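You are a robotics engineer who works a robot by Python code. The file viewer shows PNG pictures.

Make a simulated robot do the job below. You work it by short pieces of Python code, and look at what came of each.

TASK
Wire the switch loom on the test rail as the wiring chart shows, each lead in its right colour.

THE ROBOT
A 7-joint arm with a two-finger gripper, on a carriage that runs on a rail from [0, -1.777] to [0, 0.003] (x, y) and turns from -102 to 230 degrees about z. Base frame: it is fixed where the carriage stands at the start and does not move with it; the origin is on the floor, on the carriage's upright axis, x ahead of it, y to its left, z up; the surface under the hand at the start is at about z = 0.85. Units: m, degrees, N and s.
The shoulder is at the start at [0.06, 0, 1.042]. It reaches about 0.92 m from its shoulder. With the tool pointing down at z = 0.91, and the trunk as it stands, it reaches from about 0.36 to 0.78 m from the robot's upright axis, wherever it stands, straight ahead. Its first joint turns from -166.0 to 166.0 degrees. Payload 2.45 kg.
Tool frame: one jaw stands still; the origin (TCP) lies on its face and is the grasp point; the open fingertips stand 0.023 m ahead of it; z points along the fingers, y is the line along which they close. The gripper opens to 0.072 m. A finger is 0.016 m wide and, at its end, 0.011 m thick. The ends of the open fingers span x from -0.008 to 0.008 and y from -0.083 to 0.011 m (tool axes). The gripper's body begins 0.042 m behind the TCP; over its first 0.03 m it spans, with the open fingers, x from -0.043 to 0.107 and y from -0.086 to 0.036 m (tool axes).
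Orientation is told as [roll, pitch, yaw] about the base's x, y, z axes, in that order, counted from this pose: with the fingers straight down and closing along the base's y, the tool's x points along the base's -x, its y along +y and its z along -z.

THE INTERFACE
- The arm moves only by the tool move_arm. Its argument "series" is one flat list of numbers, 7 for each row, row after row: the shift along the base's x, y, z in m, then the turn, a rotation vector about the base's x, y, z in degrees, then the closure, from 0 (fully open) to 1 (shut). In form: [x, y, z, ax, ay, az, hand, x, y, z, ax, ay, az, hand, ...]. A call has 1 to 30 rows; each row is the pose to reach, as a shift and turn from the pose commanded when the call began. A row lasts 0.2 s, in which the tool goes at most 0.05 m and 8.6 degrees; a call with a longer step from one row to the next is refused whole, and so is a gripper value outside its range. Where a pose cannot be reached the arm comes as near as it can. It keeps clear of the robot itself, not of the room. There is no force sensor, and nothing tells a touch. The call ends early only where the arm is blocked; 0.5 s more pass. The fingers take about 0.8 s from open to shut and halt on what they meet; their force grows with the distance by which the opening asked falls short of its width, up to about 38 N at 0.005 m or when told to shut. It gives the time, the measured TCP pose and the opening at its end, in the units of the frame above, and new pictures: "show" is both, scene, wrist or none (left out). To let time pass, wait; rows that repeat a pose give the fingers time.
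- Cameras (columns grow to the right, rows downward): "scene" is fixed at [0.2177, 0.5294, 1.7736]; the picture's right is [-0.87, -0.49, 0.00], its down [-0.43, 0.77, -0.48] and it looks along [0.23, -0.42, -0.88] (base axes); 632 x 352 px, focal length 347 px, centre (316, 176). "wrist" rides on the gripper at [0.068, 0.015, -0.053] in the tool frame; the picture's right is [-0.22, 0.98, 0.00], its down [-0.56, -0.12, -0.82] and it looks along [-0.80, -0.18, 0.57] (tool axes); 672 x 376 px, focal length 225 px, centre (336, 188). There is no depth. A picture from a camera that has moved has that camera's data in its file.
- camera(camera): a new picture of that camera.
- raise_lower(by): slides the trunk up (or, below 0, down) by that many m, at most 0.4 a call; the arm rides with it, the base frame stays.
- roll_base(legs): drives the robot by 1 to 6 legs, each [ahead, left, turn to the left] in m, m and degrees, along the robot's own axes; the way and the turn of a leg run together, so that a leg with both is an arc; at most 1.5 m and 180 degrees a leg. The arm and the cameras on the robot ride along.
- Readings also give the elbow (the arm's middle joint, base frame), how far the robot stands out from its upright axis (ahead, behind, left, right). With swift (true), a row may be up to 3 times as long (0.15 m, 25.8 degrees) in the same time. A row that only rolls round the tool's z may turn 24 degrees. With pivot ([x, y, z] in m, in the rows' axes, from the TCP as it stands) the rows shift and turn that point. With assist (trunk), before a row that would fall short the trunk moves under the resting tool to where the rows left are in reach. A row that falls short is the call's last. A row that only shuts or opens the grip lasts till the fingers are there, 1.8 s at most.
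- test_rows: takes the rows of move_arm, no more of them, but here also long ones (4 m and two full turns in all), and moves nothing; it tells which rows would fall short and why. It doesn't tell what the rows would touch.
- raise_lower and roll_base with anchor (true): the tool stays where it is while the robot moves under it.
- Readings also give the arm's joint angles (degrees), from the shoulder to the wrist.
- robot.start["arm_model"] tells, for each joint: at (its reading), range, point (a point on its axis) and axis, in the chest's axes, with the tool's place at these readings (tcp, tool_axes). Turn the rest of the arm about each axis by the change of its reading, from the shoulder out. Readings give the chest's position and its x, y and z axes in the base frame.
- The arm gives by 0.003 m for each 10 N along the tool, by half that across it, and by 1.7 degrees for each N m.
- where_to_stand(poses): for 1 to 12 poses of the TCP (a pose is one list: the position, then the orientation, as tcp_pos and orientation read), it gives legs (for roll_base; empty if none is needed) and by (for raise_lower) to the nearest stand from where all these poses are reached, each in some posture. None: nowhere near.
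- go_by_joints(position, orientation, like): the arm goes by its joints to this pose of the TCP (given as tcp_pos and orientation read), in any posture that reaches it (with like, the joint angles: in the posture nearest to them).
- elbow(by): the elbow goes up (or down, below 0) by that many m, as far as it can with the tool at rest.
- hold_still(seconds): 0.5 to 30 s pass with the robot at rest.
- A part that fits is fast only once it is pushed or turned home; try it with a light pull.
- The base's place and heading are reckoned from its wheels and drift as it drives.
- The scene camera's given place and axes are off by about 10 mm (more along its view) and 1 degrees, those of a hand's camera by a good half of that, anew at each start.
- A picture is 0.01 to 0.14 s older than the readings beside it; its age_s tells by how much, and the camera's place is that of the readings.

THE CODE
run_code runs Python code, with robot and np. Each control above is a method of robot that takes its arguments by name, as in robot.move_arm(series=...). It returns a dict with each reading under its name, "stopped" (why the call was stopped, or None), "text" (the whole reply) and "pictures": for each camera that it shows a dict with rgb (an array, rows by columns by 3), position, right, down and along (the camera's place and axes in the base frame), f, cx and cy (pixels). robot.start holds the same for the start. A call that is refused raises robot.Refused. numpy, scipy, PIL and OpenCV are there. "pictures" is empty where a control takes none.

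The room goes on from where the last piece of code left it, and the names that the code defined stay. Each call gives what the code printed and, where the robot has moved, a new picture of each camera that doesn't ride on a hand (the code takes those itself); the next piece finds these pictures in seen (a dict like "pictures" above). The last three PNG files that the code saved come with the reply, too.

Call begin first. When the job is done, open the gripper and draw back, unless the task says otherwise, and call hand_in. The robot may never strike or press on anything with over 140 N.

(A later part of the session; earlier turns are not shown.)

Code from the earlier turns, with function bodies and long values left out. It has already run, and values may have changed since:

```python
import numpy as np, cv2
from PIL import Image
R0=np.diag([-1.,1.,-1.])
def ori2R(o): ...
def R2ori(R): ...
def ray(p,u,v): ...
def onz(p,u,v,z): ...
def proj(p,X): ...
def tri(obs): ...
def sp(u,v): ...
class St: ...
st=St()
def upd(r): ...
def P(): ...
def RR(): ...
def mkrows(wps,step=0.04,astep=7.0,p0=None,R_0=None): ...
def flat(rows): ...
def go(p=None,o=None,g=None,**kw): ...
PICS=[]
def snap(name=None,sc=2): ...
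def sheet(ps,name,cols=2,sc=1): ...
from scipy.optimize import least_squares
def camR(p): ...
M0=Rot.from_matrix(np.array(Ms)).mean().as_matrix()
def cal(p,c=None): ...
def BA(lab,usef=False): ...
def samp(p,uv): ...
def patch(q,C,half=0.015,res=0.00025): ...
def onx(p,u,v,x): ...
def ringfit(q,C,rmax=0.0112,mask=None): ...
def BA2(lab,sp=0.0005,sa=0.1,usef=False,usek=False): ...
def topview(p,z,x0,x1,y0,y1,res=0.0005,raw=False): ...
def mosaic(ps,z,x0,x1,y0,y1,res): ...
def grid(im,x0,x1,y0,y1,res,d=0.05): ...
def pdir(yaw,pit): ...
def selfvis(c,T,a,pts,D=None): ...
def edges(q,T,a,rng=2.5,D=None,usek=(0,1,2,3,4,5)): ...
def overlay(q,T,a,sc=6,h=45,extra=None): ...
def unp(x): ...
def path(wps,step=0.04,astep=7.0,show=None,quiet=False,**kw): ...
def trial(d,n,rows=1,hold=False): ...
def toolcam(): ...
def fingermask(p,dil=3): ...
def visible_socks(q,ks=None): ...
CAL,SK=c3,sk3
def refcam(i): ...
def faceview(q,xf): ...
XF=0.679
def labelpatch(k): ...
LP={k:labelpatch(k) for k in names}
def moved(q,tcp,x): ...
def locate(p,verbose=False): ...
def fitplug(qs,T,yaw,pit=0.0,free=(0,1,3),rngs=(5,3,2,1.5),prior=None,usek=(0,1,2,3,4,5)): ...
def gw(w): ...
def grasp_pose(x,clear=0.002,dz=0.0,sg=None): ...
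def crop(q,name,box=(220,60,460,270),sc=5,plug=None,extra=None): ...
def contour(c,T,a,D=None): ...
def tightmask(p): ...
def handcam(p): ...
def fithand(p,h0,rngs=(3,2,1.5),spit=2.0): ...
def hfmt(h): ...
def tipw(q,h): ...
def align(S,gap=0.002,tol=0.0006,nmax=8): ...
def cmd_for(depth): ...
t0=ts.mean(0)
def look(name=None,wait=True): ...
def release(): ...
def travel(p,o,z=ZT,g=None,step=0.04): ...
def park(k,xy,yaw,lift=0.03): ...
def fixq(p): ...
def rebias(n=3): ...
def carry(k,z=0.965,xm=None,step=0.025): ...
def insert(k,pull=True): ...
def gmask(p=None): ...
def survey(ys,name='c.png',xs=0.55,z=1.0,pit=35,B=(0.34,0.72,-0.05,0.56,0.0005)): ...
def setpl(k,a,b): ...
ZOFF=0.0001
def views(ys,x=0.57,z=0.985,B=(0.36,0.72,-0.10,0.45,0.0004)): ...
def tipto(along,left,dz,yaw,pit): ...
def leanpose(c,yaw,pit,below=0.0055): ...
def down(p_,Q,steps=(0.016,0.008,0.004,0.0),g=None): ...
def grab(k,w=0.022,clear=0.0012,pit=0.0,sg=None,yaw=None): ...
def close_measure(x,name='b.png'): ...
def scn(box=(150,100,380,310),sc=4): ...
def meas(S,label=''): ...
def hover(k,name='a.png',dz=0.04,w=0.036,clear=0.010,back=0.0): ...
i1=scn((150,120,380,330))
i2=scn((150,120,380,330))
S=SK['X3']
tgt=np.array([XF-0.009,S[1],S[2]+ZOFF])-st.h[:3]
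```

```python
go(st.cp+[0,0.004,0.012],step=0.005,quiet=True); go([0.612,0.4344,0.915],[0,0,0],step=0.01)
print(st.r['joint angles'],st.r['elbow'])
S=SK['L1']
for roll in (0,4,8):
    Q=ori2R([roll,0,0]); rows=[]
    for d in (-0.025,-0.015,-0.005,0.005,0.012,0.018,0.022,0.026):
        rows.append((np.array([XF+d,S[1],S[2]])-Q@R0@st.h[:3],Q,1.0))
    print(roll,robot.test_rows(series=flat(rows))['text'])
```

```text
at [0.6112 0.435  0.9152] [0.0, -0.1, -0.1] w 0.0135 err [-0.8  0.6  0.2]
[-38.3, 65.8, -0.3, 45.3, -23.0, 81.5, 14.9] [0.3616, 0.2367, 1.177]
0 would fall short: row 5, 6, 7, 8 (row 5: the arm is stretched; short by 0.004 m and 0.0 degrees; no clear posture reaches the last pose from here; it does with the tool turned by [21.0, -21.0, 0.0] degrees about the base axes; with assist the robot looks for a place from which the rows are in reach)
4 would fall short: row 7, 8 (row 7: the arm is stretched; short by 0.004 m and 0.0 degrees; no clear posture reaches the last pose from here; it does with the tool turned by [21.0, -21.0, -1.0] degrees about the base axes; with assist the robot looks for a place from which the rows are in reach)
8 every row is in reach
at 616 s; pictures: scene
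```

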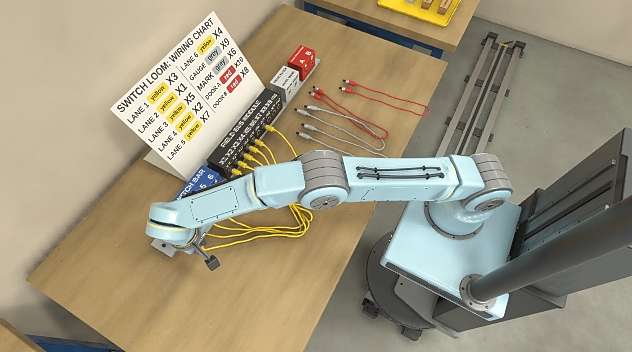

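```python
def release():
    go(g=gw(0.0185),quiet=True)
    go(st.cp+st.cR@[0,0.0012,0],quiet=True)
    go(st.cp+st.cR@[0,0,-0.02],quiet=True,step=0.007)
    go(st.cp+[-0.025,0,0.03],quiet=True,step=0.02)
Q=ori2R([10,0,0])
go(np.array([XF-0.025,S[1],S[2]])-Q@R0@st.h[:3],Q,astep=4)
go(np.array([XF-0.010,S[1],S[2]])-Q@R0@st.h[:3],Q,step=0.006)
insert('L1')
go([0.58,0.36,0.98],[0,0,0],quiet=True)
views([-0.26,-0.10],x=0.55,B=(0.36,0.72,-0.40,0.10,0.0004))
```

```text
at [0.6168 0.4309 0.9165] [10.0, -0.1, 0.1] w 0.0135 err [-0.2 -0.4  2.2]
at [0.631  0.4308 0.9154] [9.9, 0.1, 0.1] w 0.0135 err [-1.  -0.5  1.1]
  start tip [-10.9  -0.5   0.6] lag [-1.2 -0.3  0.7] pitch -0.0 slip 0.3 [0.6 0.8] (48, 0.09) n 0 w 0.0135
Traceback (most recent call last):
  File "code72", line 10, in <module>
    insert('L1')
    ~~~~~~^^^^^^
  File "code32", line 26, in insert
    if st.q['n']<2 or st.f[1]>0.35: raise RuntimeError('weak measure')
                                    ^^^^^^^^^^^^^^^^^^^^^^^^^^^^^^^^^^
RuntimeError: weak measure
at 619 s; pictures: scene
```

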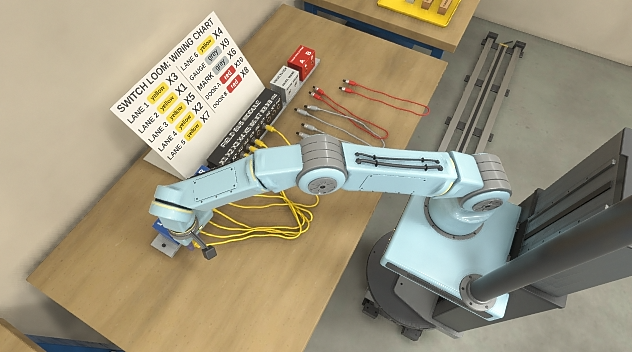

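```python
q=st.q; crop(q,'a.png',box=(150,80,480,270),sc=4,extra=np.vstack([LP[k][0][::7] for k in ('L1','L2','L3','L4','L5')]));
```

```text
at 619 s; pictures: a.png
```

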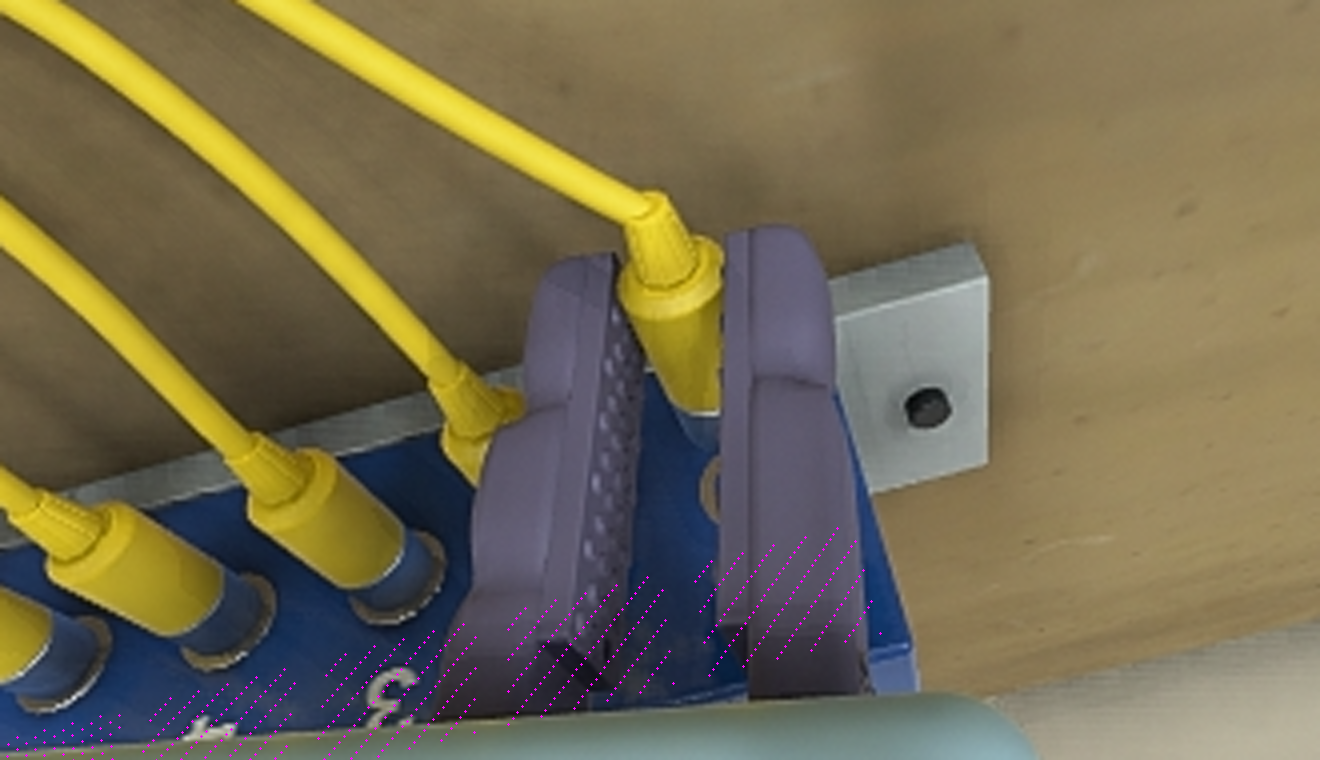

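```python
def blob(q,X,r=0.0075):
    uv=proj(q,X); d=(X-q['position'])@q['along']; R=r/d*q['f']*1.3
    yy,xx=np.mgrid[0:376,0:672]; m=(xx-uv[0])**2+(yy-uv[1])**2<R*R
    if uv[0]<R or uv[0]>671-R or uv[1]<R or uv[1]>375-R or (fingermask(q)[m]).any(): return None
    g=q['rgb'].astype(float).mean(2); bg=np.percentile(g[m],75)
    w=np.clip((0.62*bg-g)/(0.15*bg),0,1)*m
    if w.sum()<12: return None
    return np.array([(w*xx).sum(),(w*yy).sum()])/w.sum()
X0=tri([(cal(PICS[21]),929/2,413/2),(cal(PICS[22]),964/2,560/2),(q,150+927/4,80+408/4)])[0]; print(X0)
obs=[]
for p in PICS:
    if p['tcp'][1]>0.34 and 0.90<p['tcp'][2]<0.94 and p['tcp'][0]>0.55 and abs(R2ori(p['R'])[0])<3:
        qq=fixq(p)
        if qq['n']>=3:
            b=blob(qq,X0)
            if b is not None: obs.append((qq,*b))
SCR,rs=tri(obs); print(len(obs),SCR,np.std(rs,0))
_locate=locate
def locate(p,verbose=False):
    x,q2=_locate(p,verbose)
    if q2['n']<2 and p['tcp'][1]>0.40:
        q=cal(p); b=blob(q,SCR)
        if b is not None:
            s=least_squares(lambda x:np.r_[(proj(moved(q,p['tcp'],x),SCR)-b)/0.25,x[:3]/0.0005,x[3:]/np.radians(0.05)],np.zeros(6),x_scale=0.001)
            q2=moved(q,p['tcp'],s.x); q2['n']=2; return s.x,q2
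    return x,q2
e=meas(S,'screw')
```

```text
[0.7131 0.4685 0.8664]
22 [0.7172 0.4696 0.8635] [0.494 0.395]
  screw tip [-10.8   0.9   1.1] lag [-1.2  1.   1.2] pitch -0.0 slip 0.3 [0.7 0.9] (48, 0.09) n 2 w 0.0135
at 619 s; pictures: scene
```

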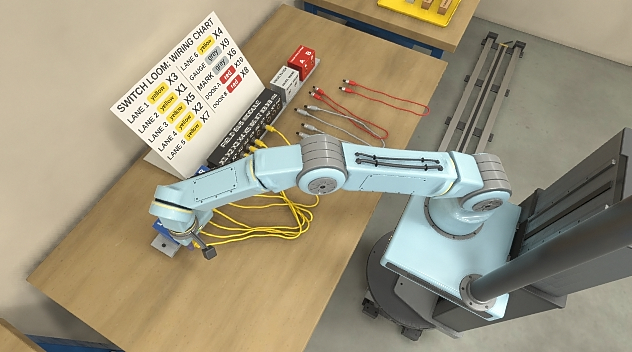

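```python
Dv=[]
for i in range(6):
    go(st.cp+[0.002*(-1)**i,0,0],quiet=True); q=look(); p=PICS[q['id']]
    rd=0.5*(p['tcp']+p['position']-(camR(p)@M0.T)@t0)
    Dv.append(q['ttcp']-rd); print((Dv[-1]*1000).round(1),((q['ttcp']-st.cp)*1000).round(1),((rd-st.cp)*1000).round(1))
print(np.mean(Dv,0)*1000)
```

```text
[-0.   0.4  0.1] [-1.   0.9  1.4] [-1.   0.4  1.3]
[-0.1  0.4 -0.1] [-0.5  0.4  1.2] [-0.4  0.   1.3]
[-0.1  1.   0. ] [-0.   0.4  0.1] [ 0.1 -0.6  0.1]
[0.  0.3 0.1] [-0.7  1.1  0.9] [-0.7  0.7  0.8]
[-0.   0.5  0.1] [-0.9  0.8  1.4] [-0.9  0.3  1.3]
[-0.   0.2  0. ] [-1.3  1.6 -0.2] [-1.3  1.4 -0.3]
[-0.0532  0.4781  0.0334]
at 626 s; pictures: scene
```

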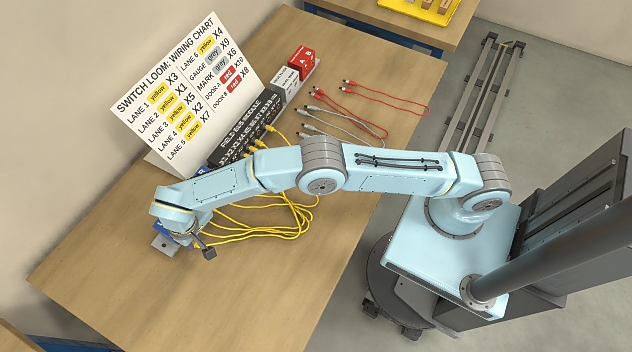

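```python
insert('L1')
go([0.58,0.36,0.98],[0,0,0],quiet=True)
views([-0.26,-0.02],x=0.55,B=(0.36,0.72,-0.40,0.10,0.0004))
```

```text
start tip [-10.9   1.7  -0.3] lag [-1.3  1.6 -0.2] pitch -0.1 slip 0.3 [0.5 0.9] (48, 0.1) n 2 w 0.0135
  align tip [-6.3  0.1 -0.2] lag [-1.5  1.7 -0.4] pitch -0.1 slip 0.2 [0.4 0.5] (49, 0.09) n 2 w 0.0135
  align tip [-2.3 -0.6 -1. ] lag [ 0.4  1.1 -1.3] pitch -0.1 slip 0.2 [0.3 0.5] (49, 0.09) n 2 w 0.0135
  align tip [-2.3 -0.6 -1. ] lag [-0.1  0.9 -1.6] pitch -0.1 slip 0.2 [0.3 0.4] (49, 0.09) n 2 w 0.0135
  in4 tip [ 3.8 -0.   0.2] lag [-1.5  1.4 -0.6] pitch 0.1 slip 0.5 [0.6 1.4] (48, 0.08) n 2 w 0.0135
  in18 tip [12.2 -0.3  0.1] lag [-6.5  1.2 -0.2] pitch 0.8 slip 0.6 [0.4 2.2] (50, 0.17) n 2 w 0.0135
  pull tip [12.1 -0.1  0.3] lag [ 0.7  1.1 -0.8] pitch -0.3 slip 0.7 [0.3 2.5] (49, 0.24) n 2 w 0.0134
  rest tip [11.9 -0.1  0.4] lag [-1.6  1.1 -0.4] pitch 0.1 slip 0.5 [0.4 2. ] (49, 0.15) n 2 w 0.0132
L1 done
at 646 s; pictures: scene, b.png, a.png, c.png
```

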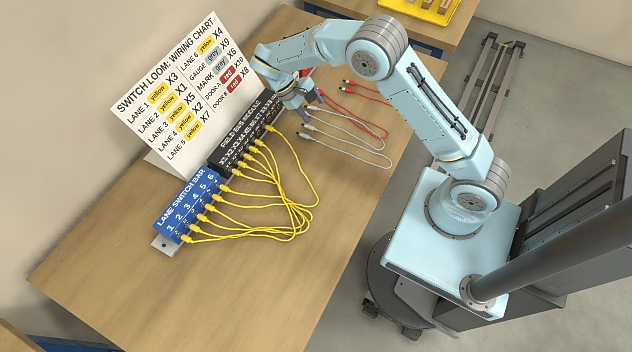

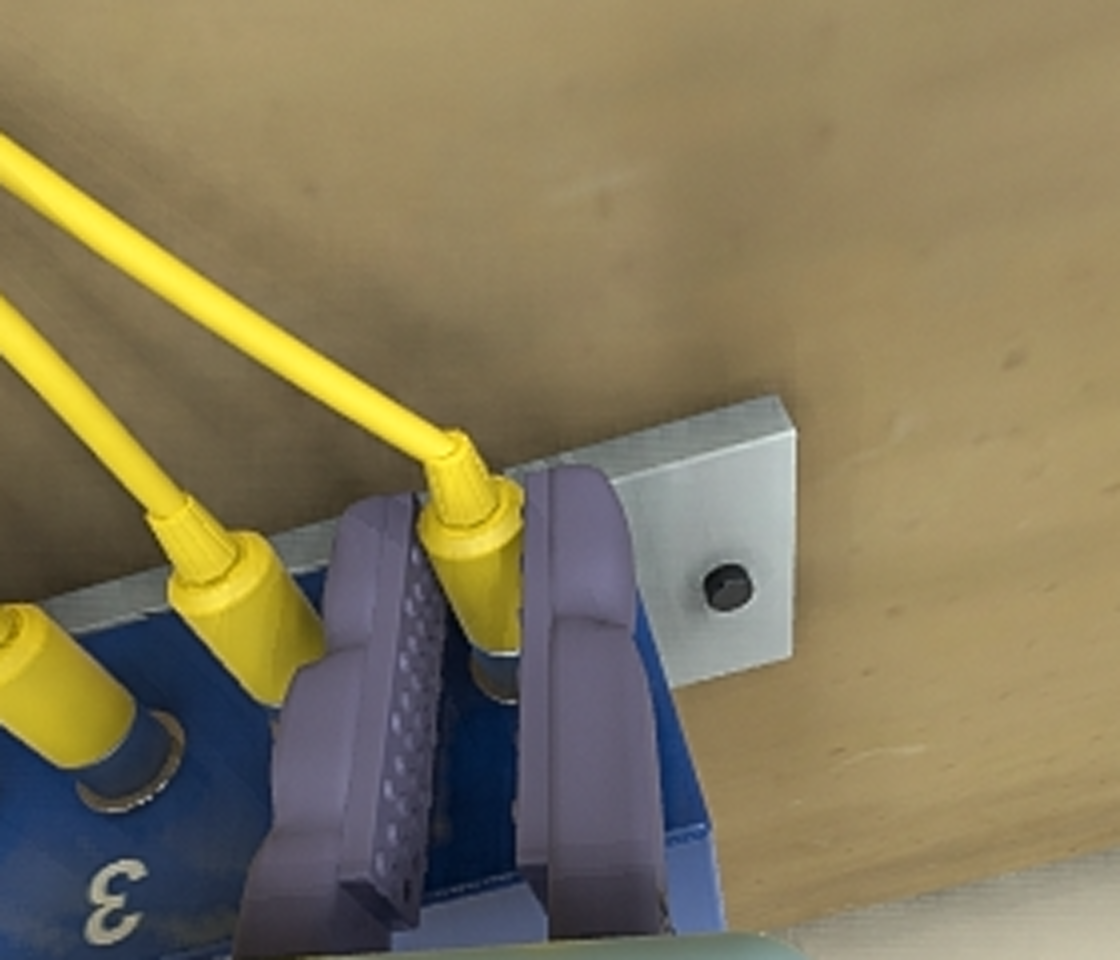

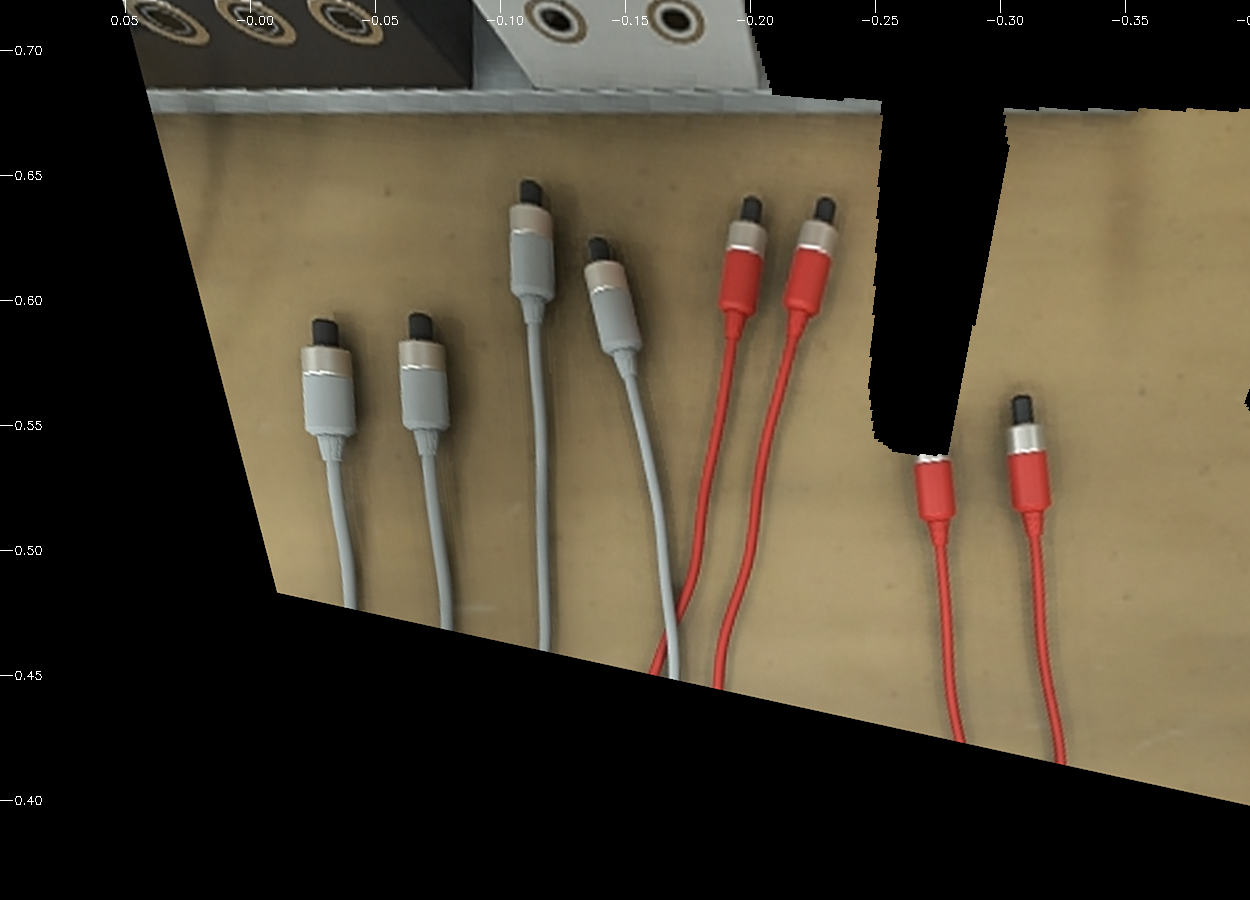

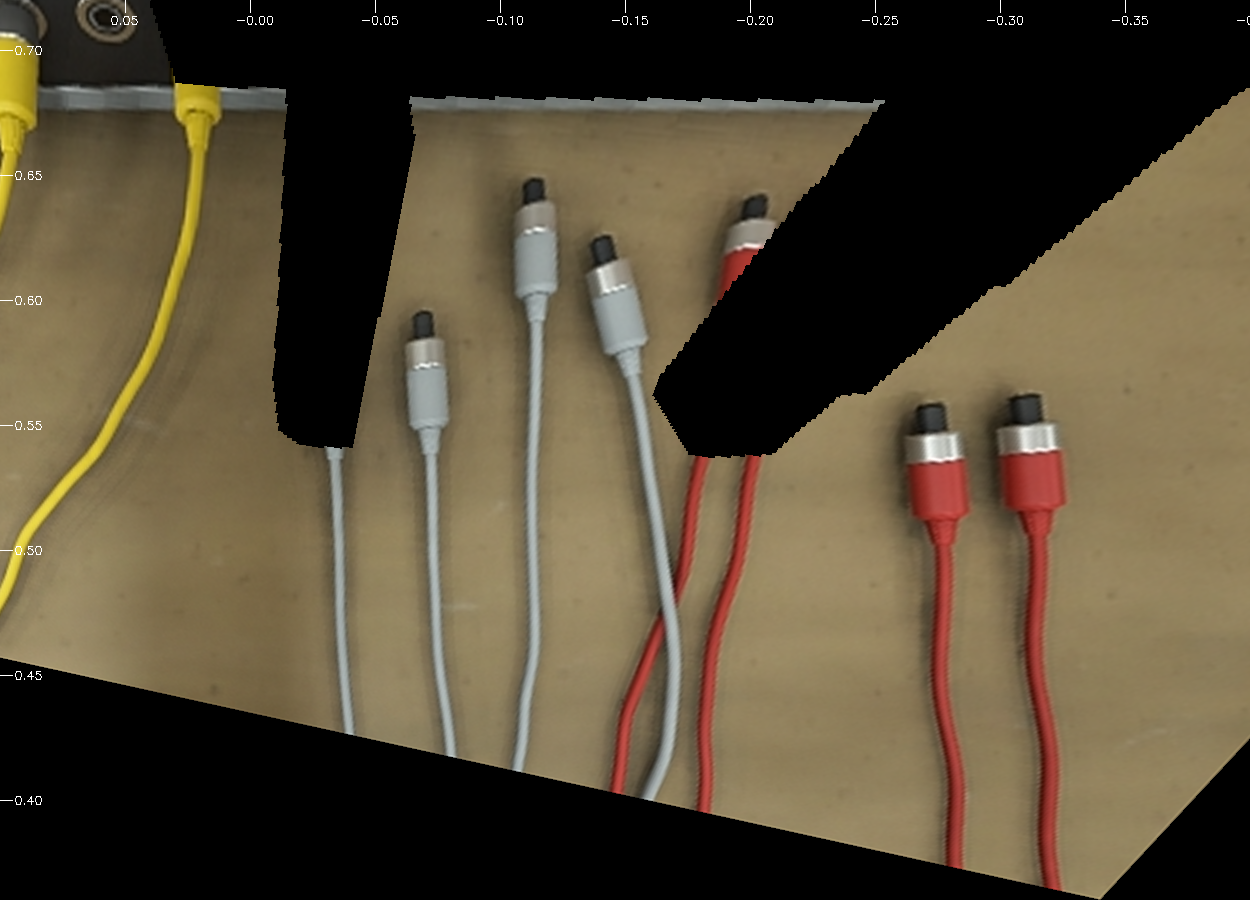

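```python
for k,a_,b_ in (('G2b',(599,238),(622,350)),('G2a',(532,180),(535,295)),('G1b',(422,312),(429,427))): setpl(k,a_,b_)
go([0.57,-0.12,0.98],[0,0,5],g=gw(0.036),quiet=True)
hover('G2b'); grab('G2b'); crop(st.q,'c.png',plug=None); carry('M',z=0.935,xm=0.605);
```

```text
G2b [ 0.6231 -0.1385] 13.2 (203, 0.16)
G2a [ 0.6459 -0.1119] 1.2 (200, 0.18)
G1b [ 0.5932 -0.0677] 3.3 (202, 0.15)
hover G2b moved [ 0.2 -0.2] 0.3 (97, 0.11) n 7
 down [ 0.5 -1.9 -0.3] dyaw -0.3 (70, 0.16) n 4
 held tip [ 35.   -5.7 -18.8] mm yaw 0.0 pit 0.0 (51, 0.17) w 0.0132
  front tip [-9.9  0.7  0.7] lag [0.1 0.4 0.6] pitch -0.1 slip -0.0 [-0.  -0.8] (51, 0.13) n 9 w 0.0132
at 660 s; pictures: scene, a.png, c.png, b.png
```

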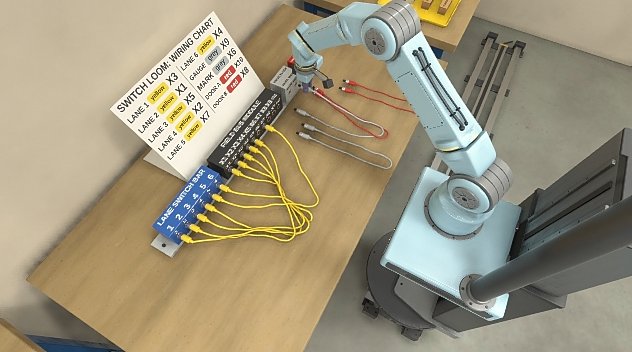

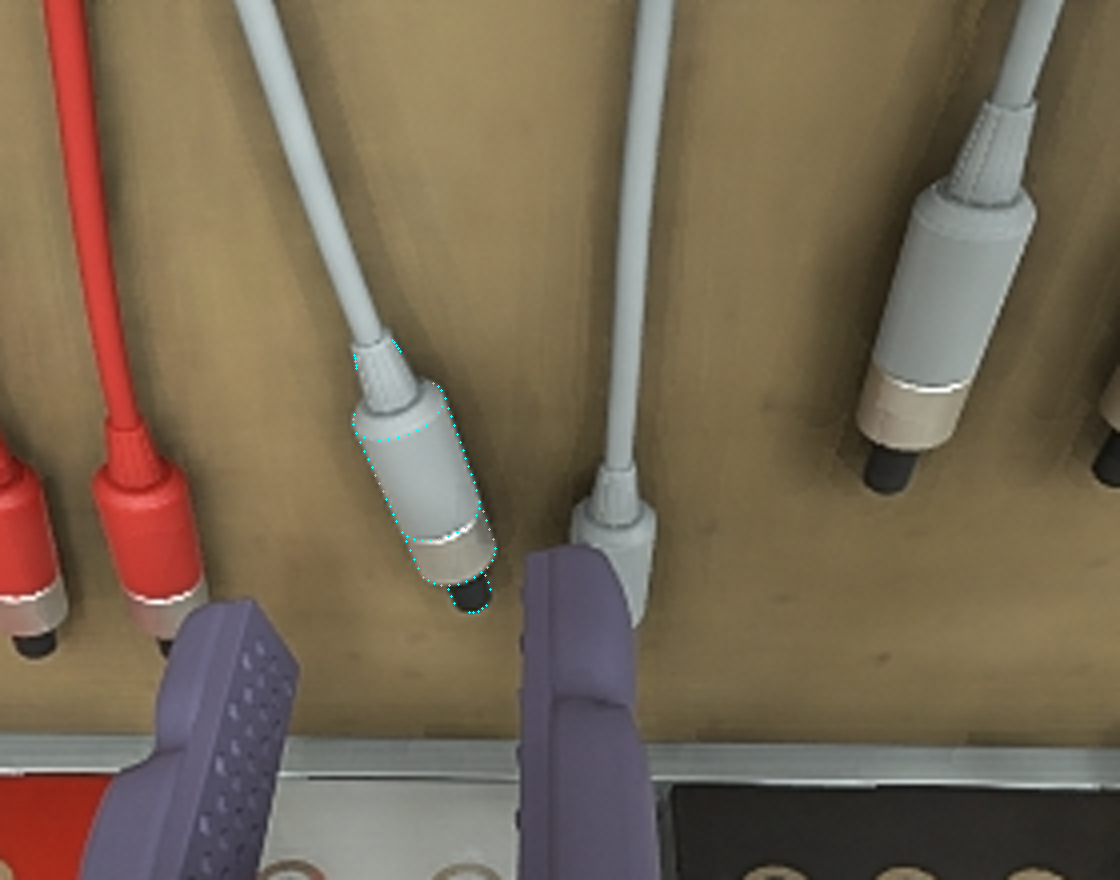

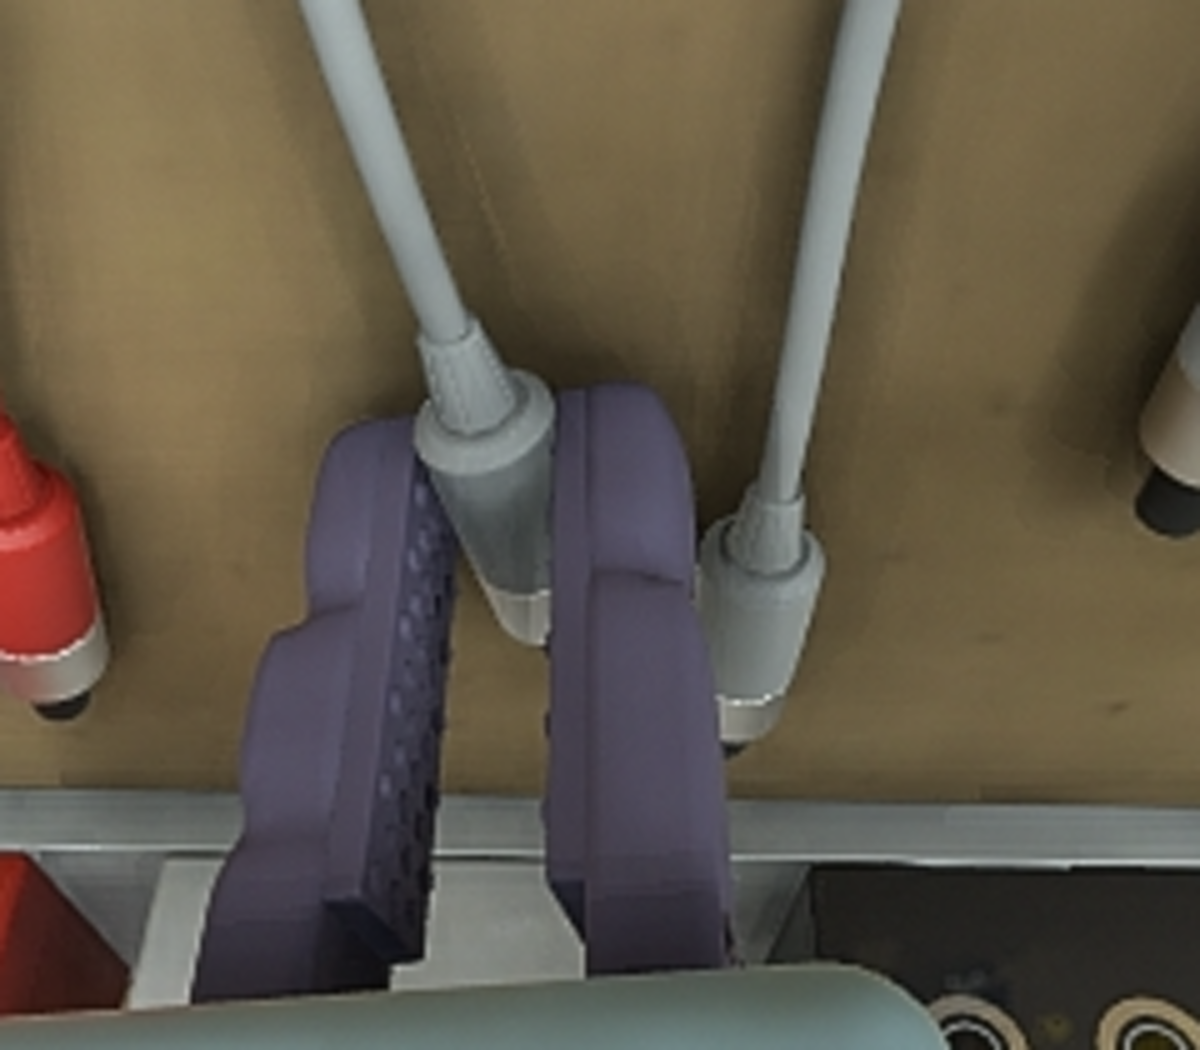

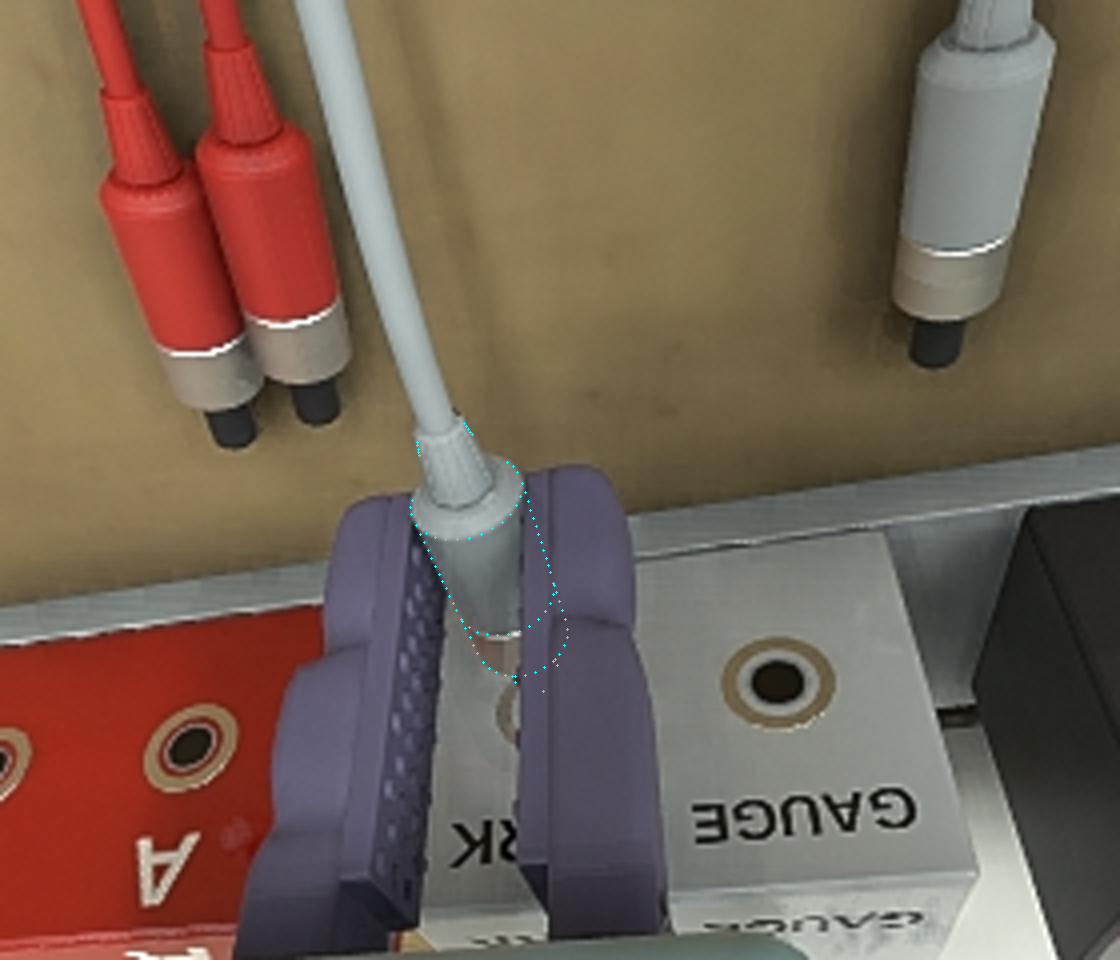

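```python
insert('M')
views([-0.02,-0.33],x=0.55,B=(0.36,0.72,-0.40,0.10,0.0004))
```

```text
start tip [-9.9  0.7  0.7] lag [0.1 0.4 0.6] pitch -0.1 slip -0.0 [-0.1 -0.8] (51, 0.12) n 9 w 0.0132
  align tip [-5.9 -0.3 -0.2] lag [0.1 0.1 0.4] pitch -0.2 slip 0.0 [-0.  -0.6] (49, 0.13) n 9 w 0.0132
  align tip [-4.2  0.1  0.4] lag [-0.1  0.4  0.9] pitch -0.1 slip -0.0 [-0.1 -0.6] (49, 0.13) n 9 w 0.0132
  align tip [-4.2  0.1  0.3] lag [-1.2  0.4  1. ] pitch -0.1 slip -0.0 [-0.1 -0.6] (49, 0.12) n 9 w 0.0132
  in4 tip [ 2.7  0.2 -1. ] lag [-2.   0.5 -0.2] pitch 0.0 slip -0.1 [-0.9  0.6] (53, 0.14) n 9 w 0.0132
  in18 tip [12.8 -0.  -1.1] lag [-5.4  0.4  0.2] pitch 0.7 slip 0.2 [-0.1  1.5] (51, 0.11) n 9 w 0.0132
  pull tip [13.2  0.  -0.9] lag [ 1.5  0.2 -0.2] pitch -0.2 slip 0.6 [0.4 3. ] (51, 0.09) n 9 w 0.0132
  rest tip [13.2 -0.1 -1. ] lag [-0.8  0.2 -0.1] pitch 0.1 slip 0.6 [0.4 2.9] (51, 0.1) n 9 w 0.0132
M done
at 678 s; pictures: scene, b.png, a.png, c.png
```

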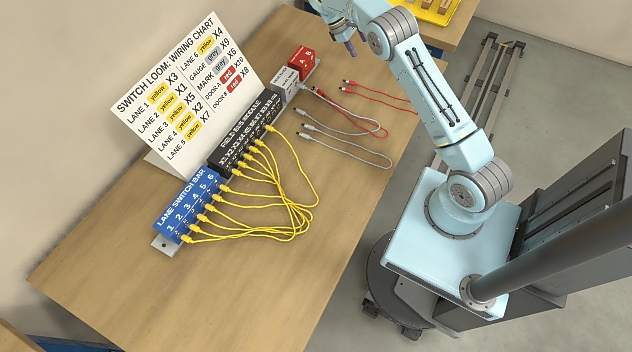

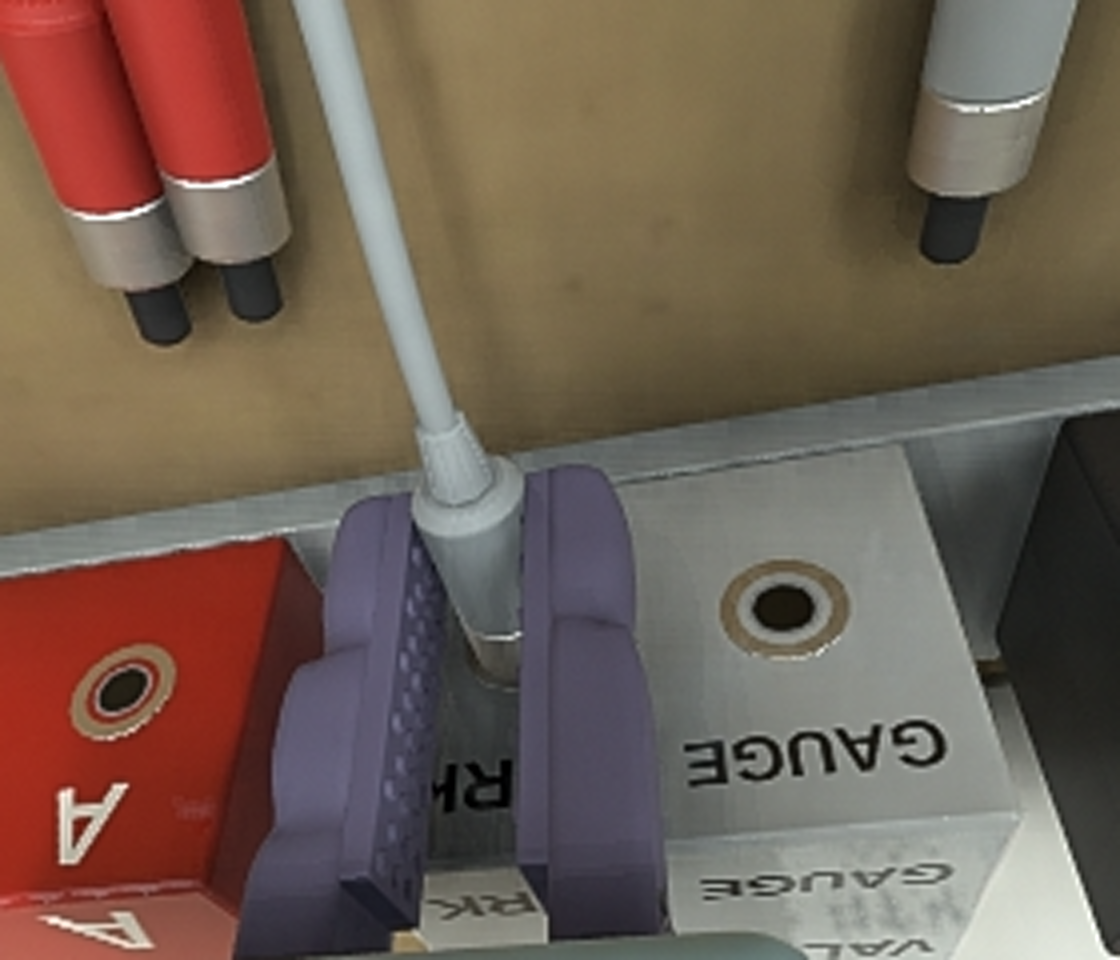

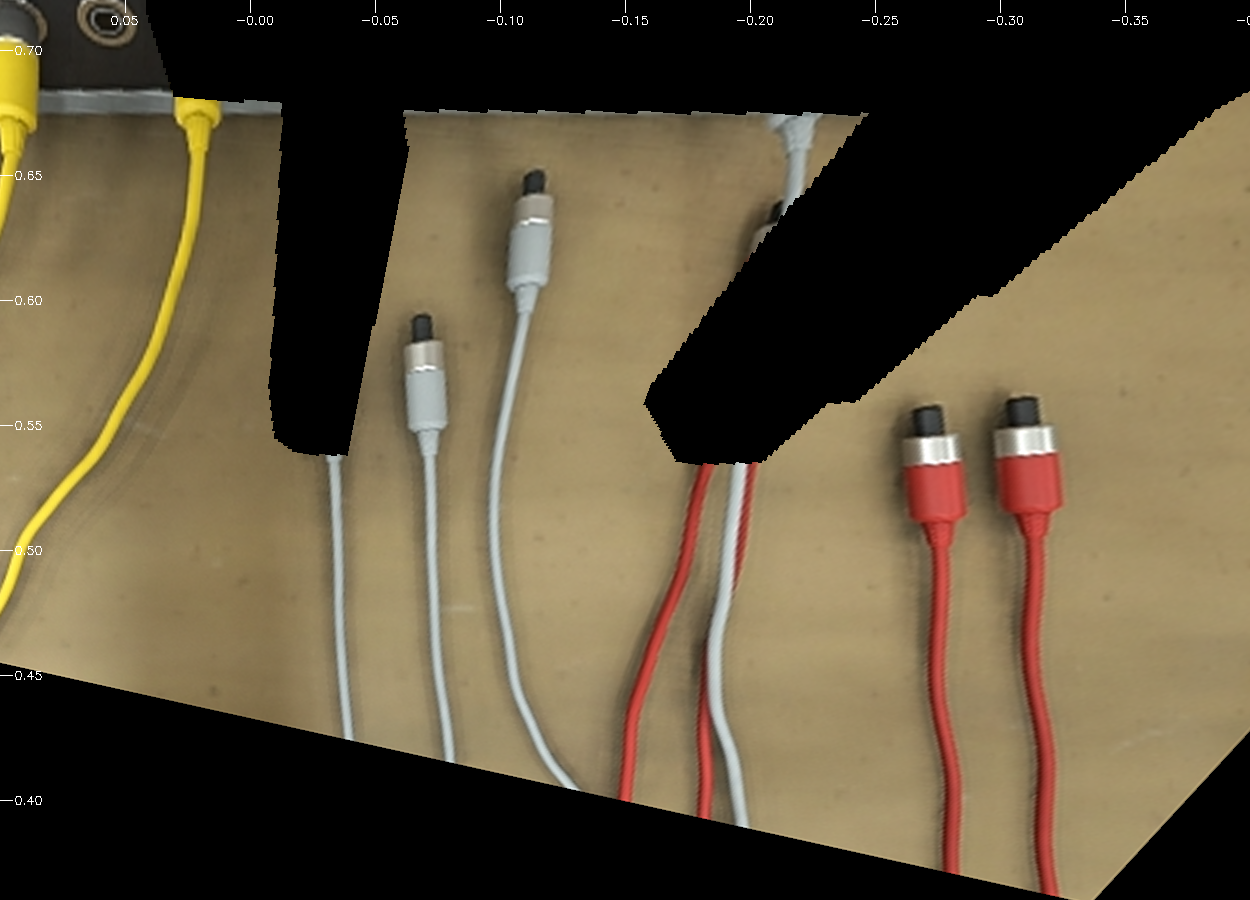

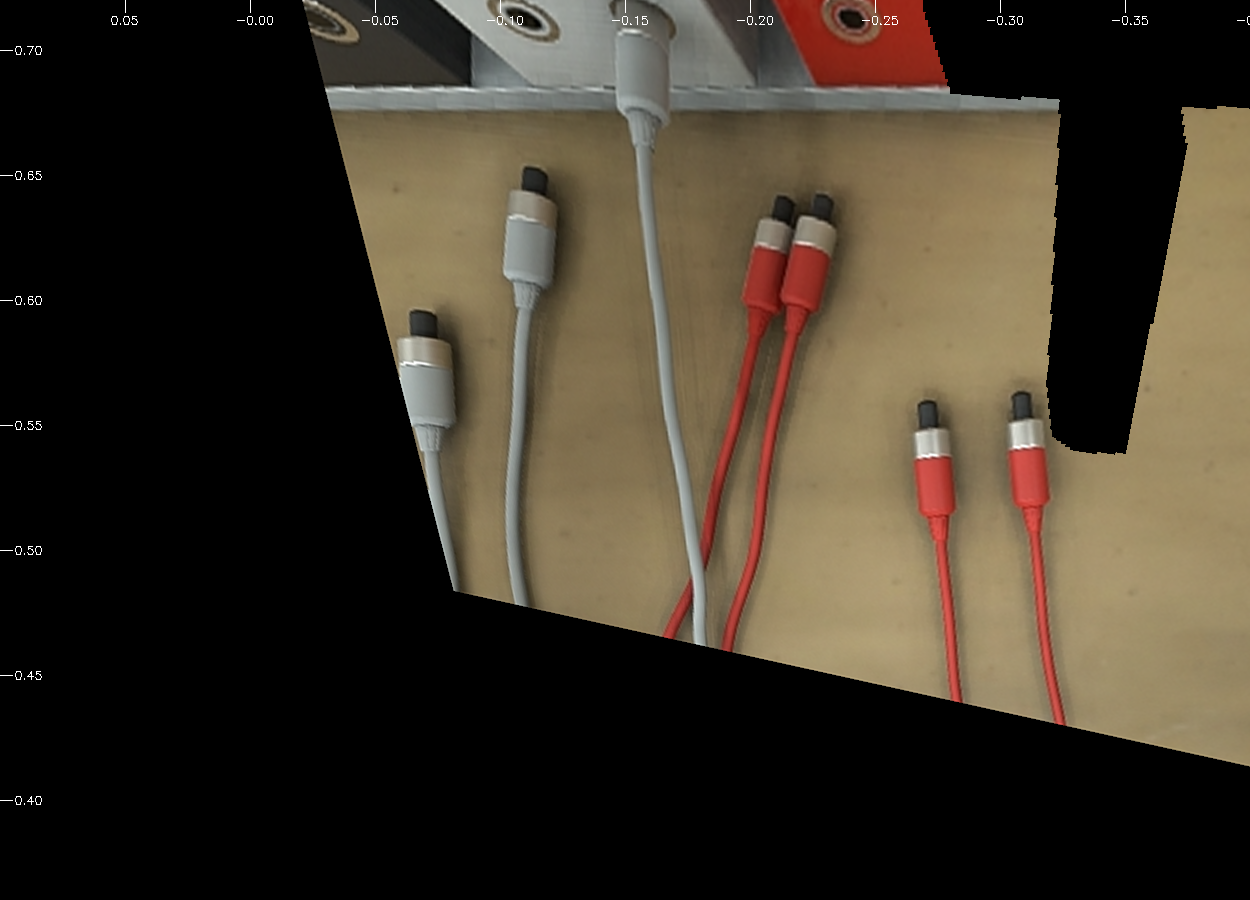

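```python
setpl('G2a',(535,169),(527,283)); setpl('R1a',(786,197),(761,308)); setpl('R1b',(824,195),(799,306)); setpl('R2a',(927,401),(937,516)); setpl('R2b',(1020,392),(1031,506))
go([0.47,-0.27,0.98],[0,45,0],quiet=True); q=look('a.png')
B2=(0.26,0.58,-0.30,0.05,0.0003)
Image.fromarray(grid(mosaic([PICS[q['id']]],0.855,*B2),*B2)).save('c.png')
```

```text
G2a [ 0.6505 -0.1132] -4.3 (200, 0.19)
R1a [ 0.6386 -0.2134] -12.6 (132, 0.33)
R1b [ 0.6395 -0.229 ] -13.4 (103, 0.19)
R2a [ 0.5572 -0.2701] 5.6 (209, 0.2)
R2b [ 0.5609 -0.3077] 5.5 (208, 0.22)
at 679 s; pictures: scene, a.png, c.png
```

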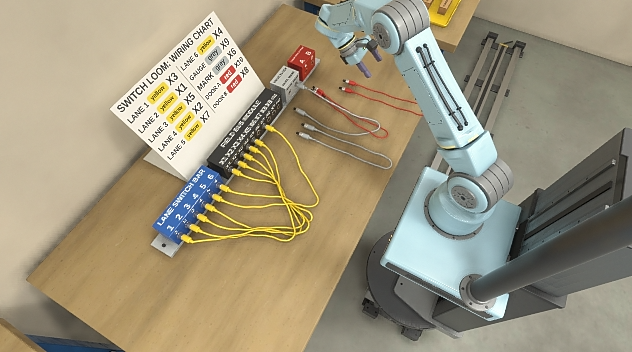

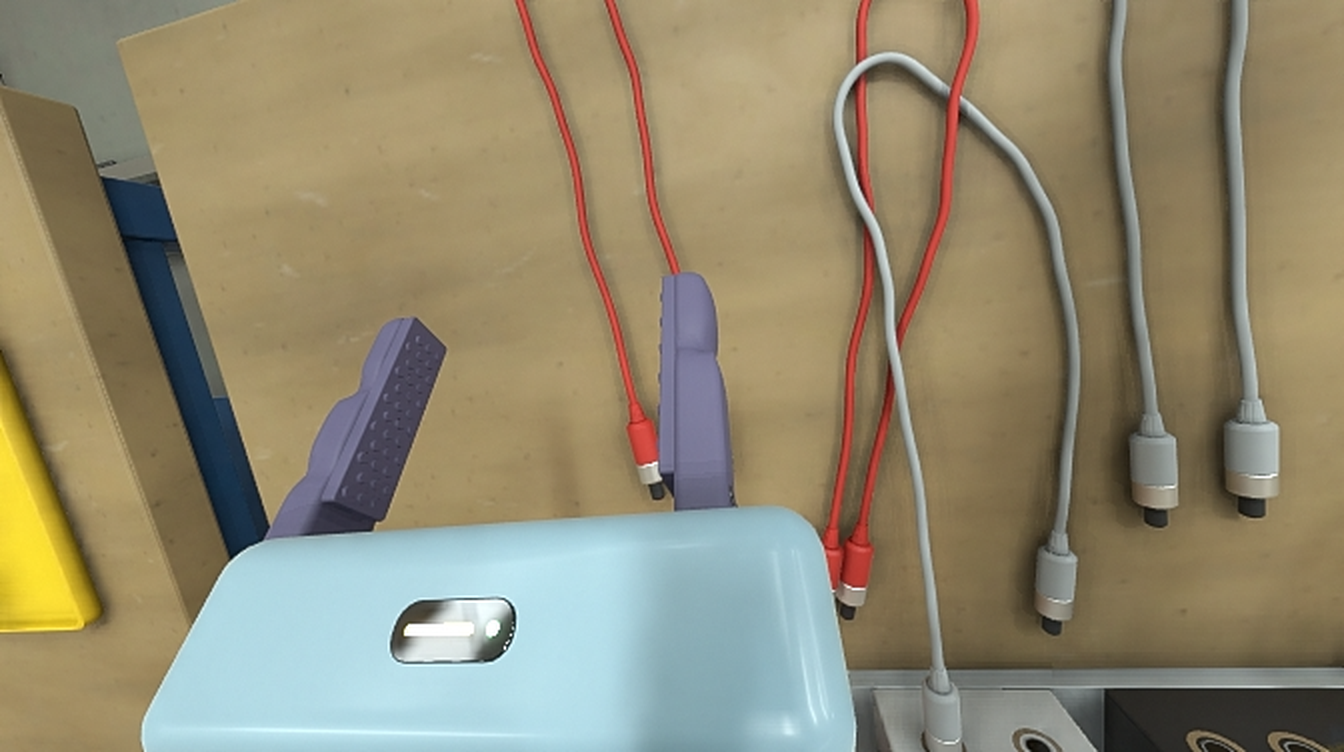

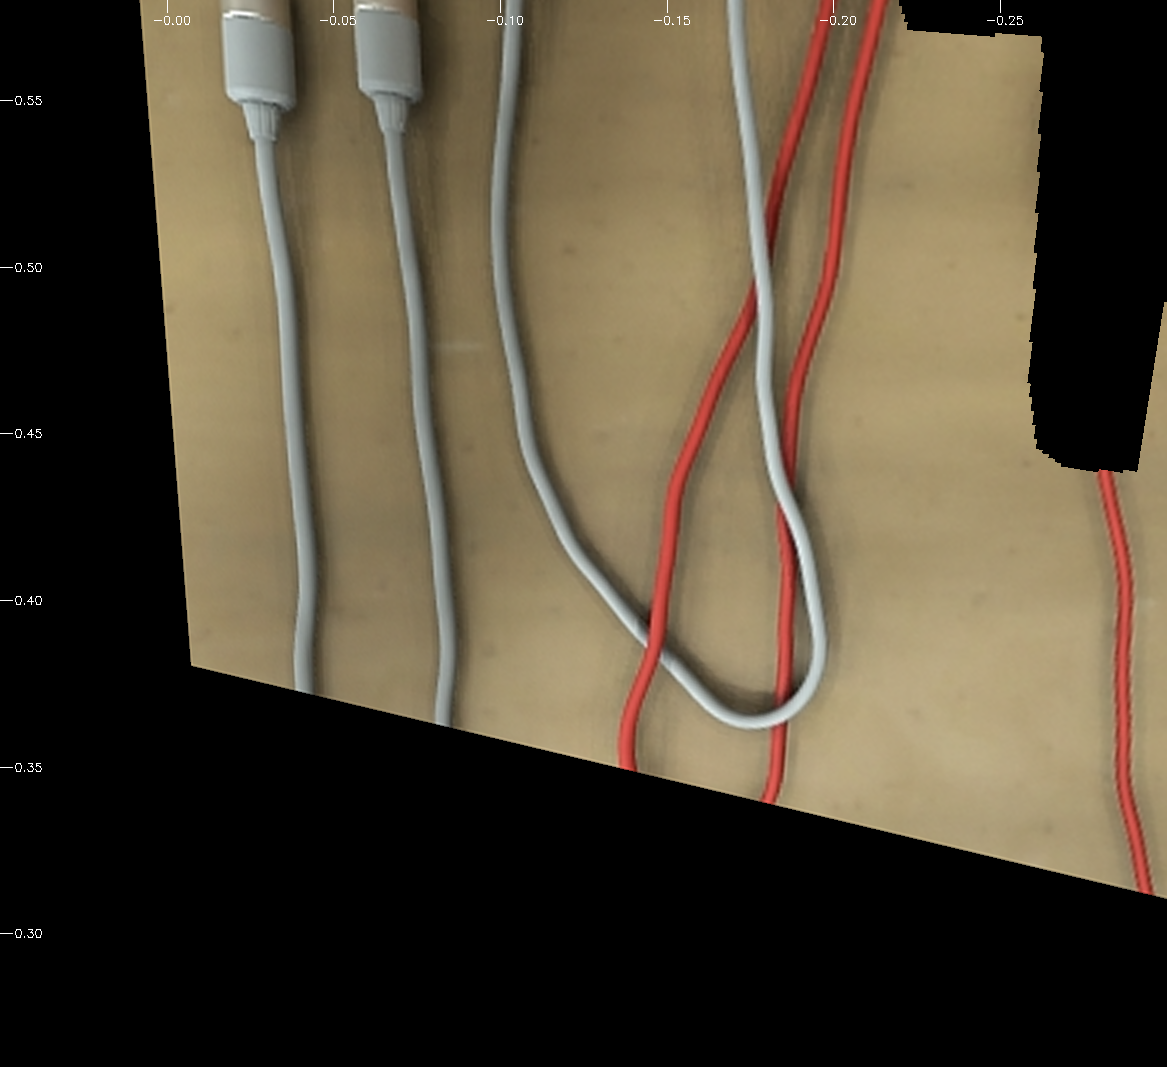

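```python
go([0.57,-0.12,0.98],[0,0,0],g=gw(0.036),quiet=True)
hover('G2a'); grab('G2a')
go(st.cp+[0,0,0.015],step=0.008,quiet=True); go([0.595,-0.105,0.965],step=0.02,quiet=True)
go([0.595,0.054,0.965],[0,0,0],step=0.016,quiet=True)
S=SK['X6']; tgt=np.array([XF-0.009,S[1],S[2]+ZOFF])-st.h[:3]
go([tgt[0],tgt[1],0.95],[0,0,0],step=0.015,quiet=True); e=meas(S,'above'); crop(st.qh,'b.png',plug=st.hm,box=(200,20,480,260),sc=4);
```

```text
hover G2a moved [ 0.1 -0.3] 0.1 (96, 0.12) n 11
 down [-1.1 -2.3  0.9] dyaw -0.3 (66, 0.16) n 5
 held tip [ 33.1  -5.5 -17.4] mm yaw 0.0 pit 0.0 (54, 0.15) w 0.0135
  above tip [-9.1 -0.9 36. ] lag [-0.2 -0.9  0.2] pitch -0.1 slip 0.1 [-0.1  0.5] (53, 0.15) n 8 w 0.0135
at 694 s; pictures: scene, a.png, b.png
```

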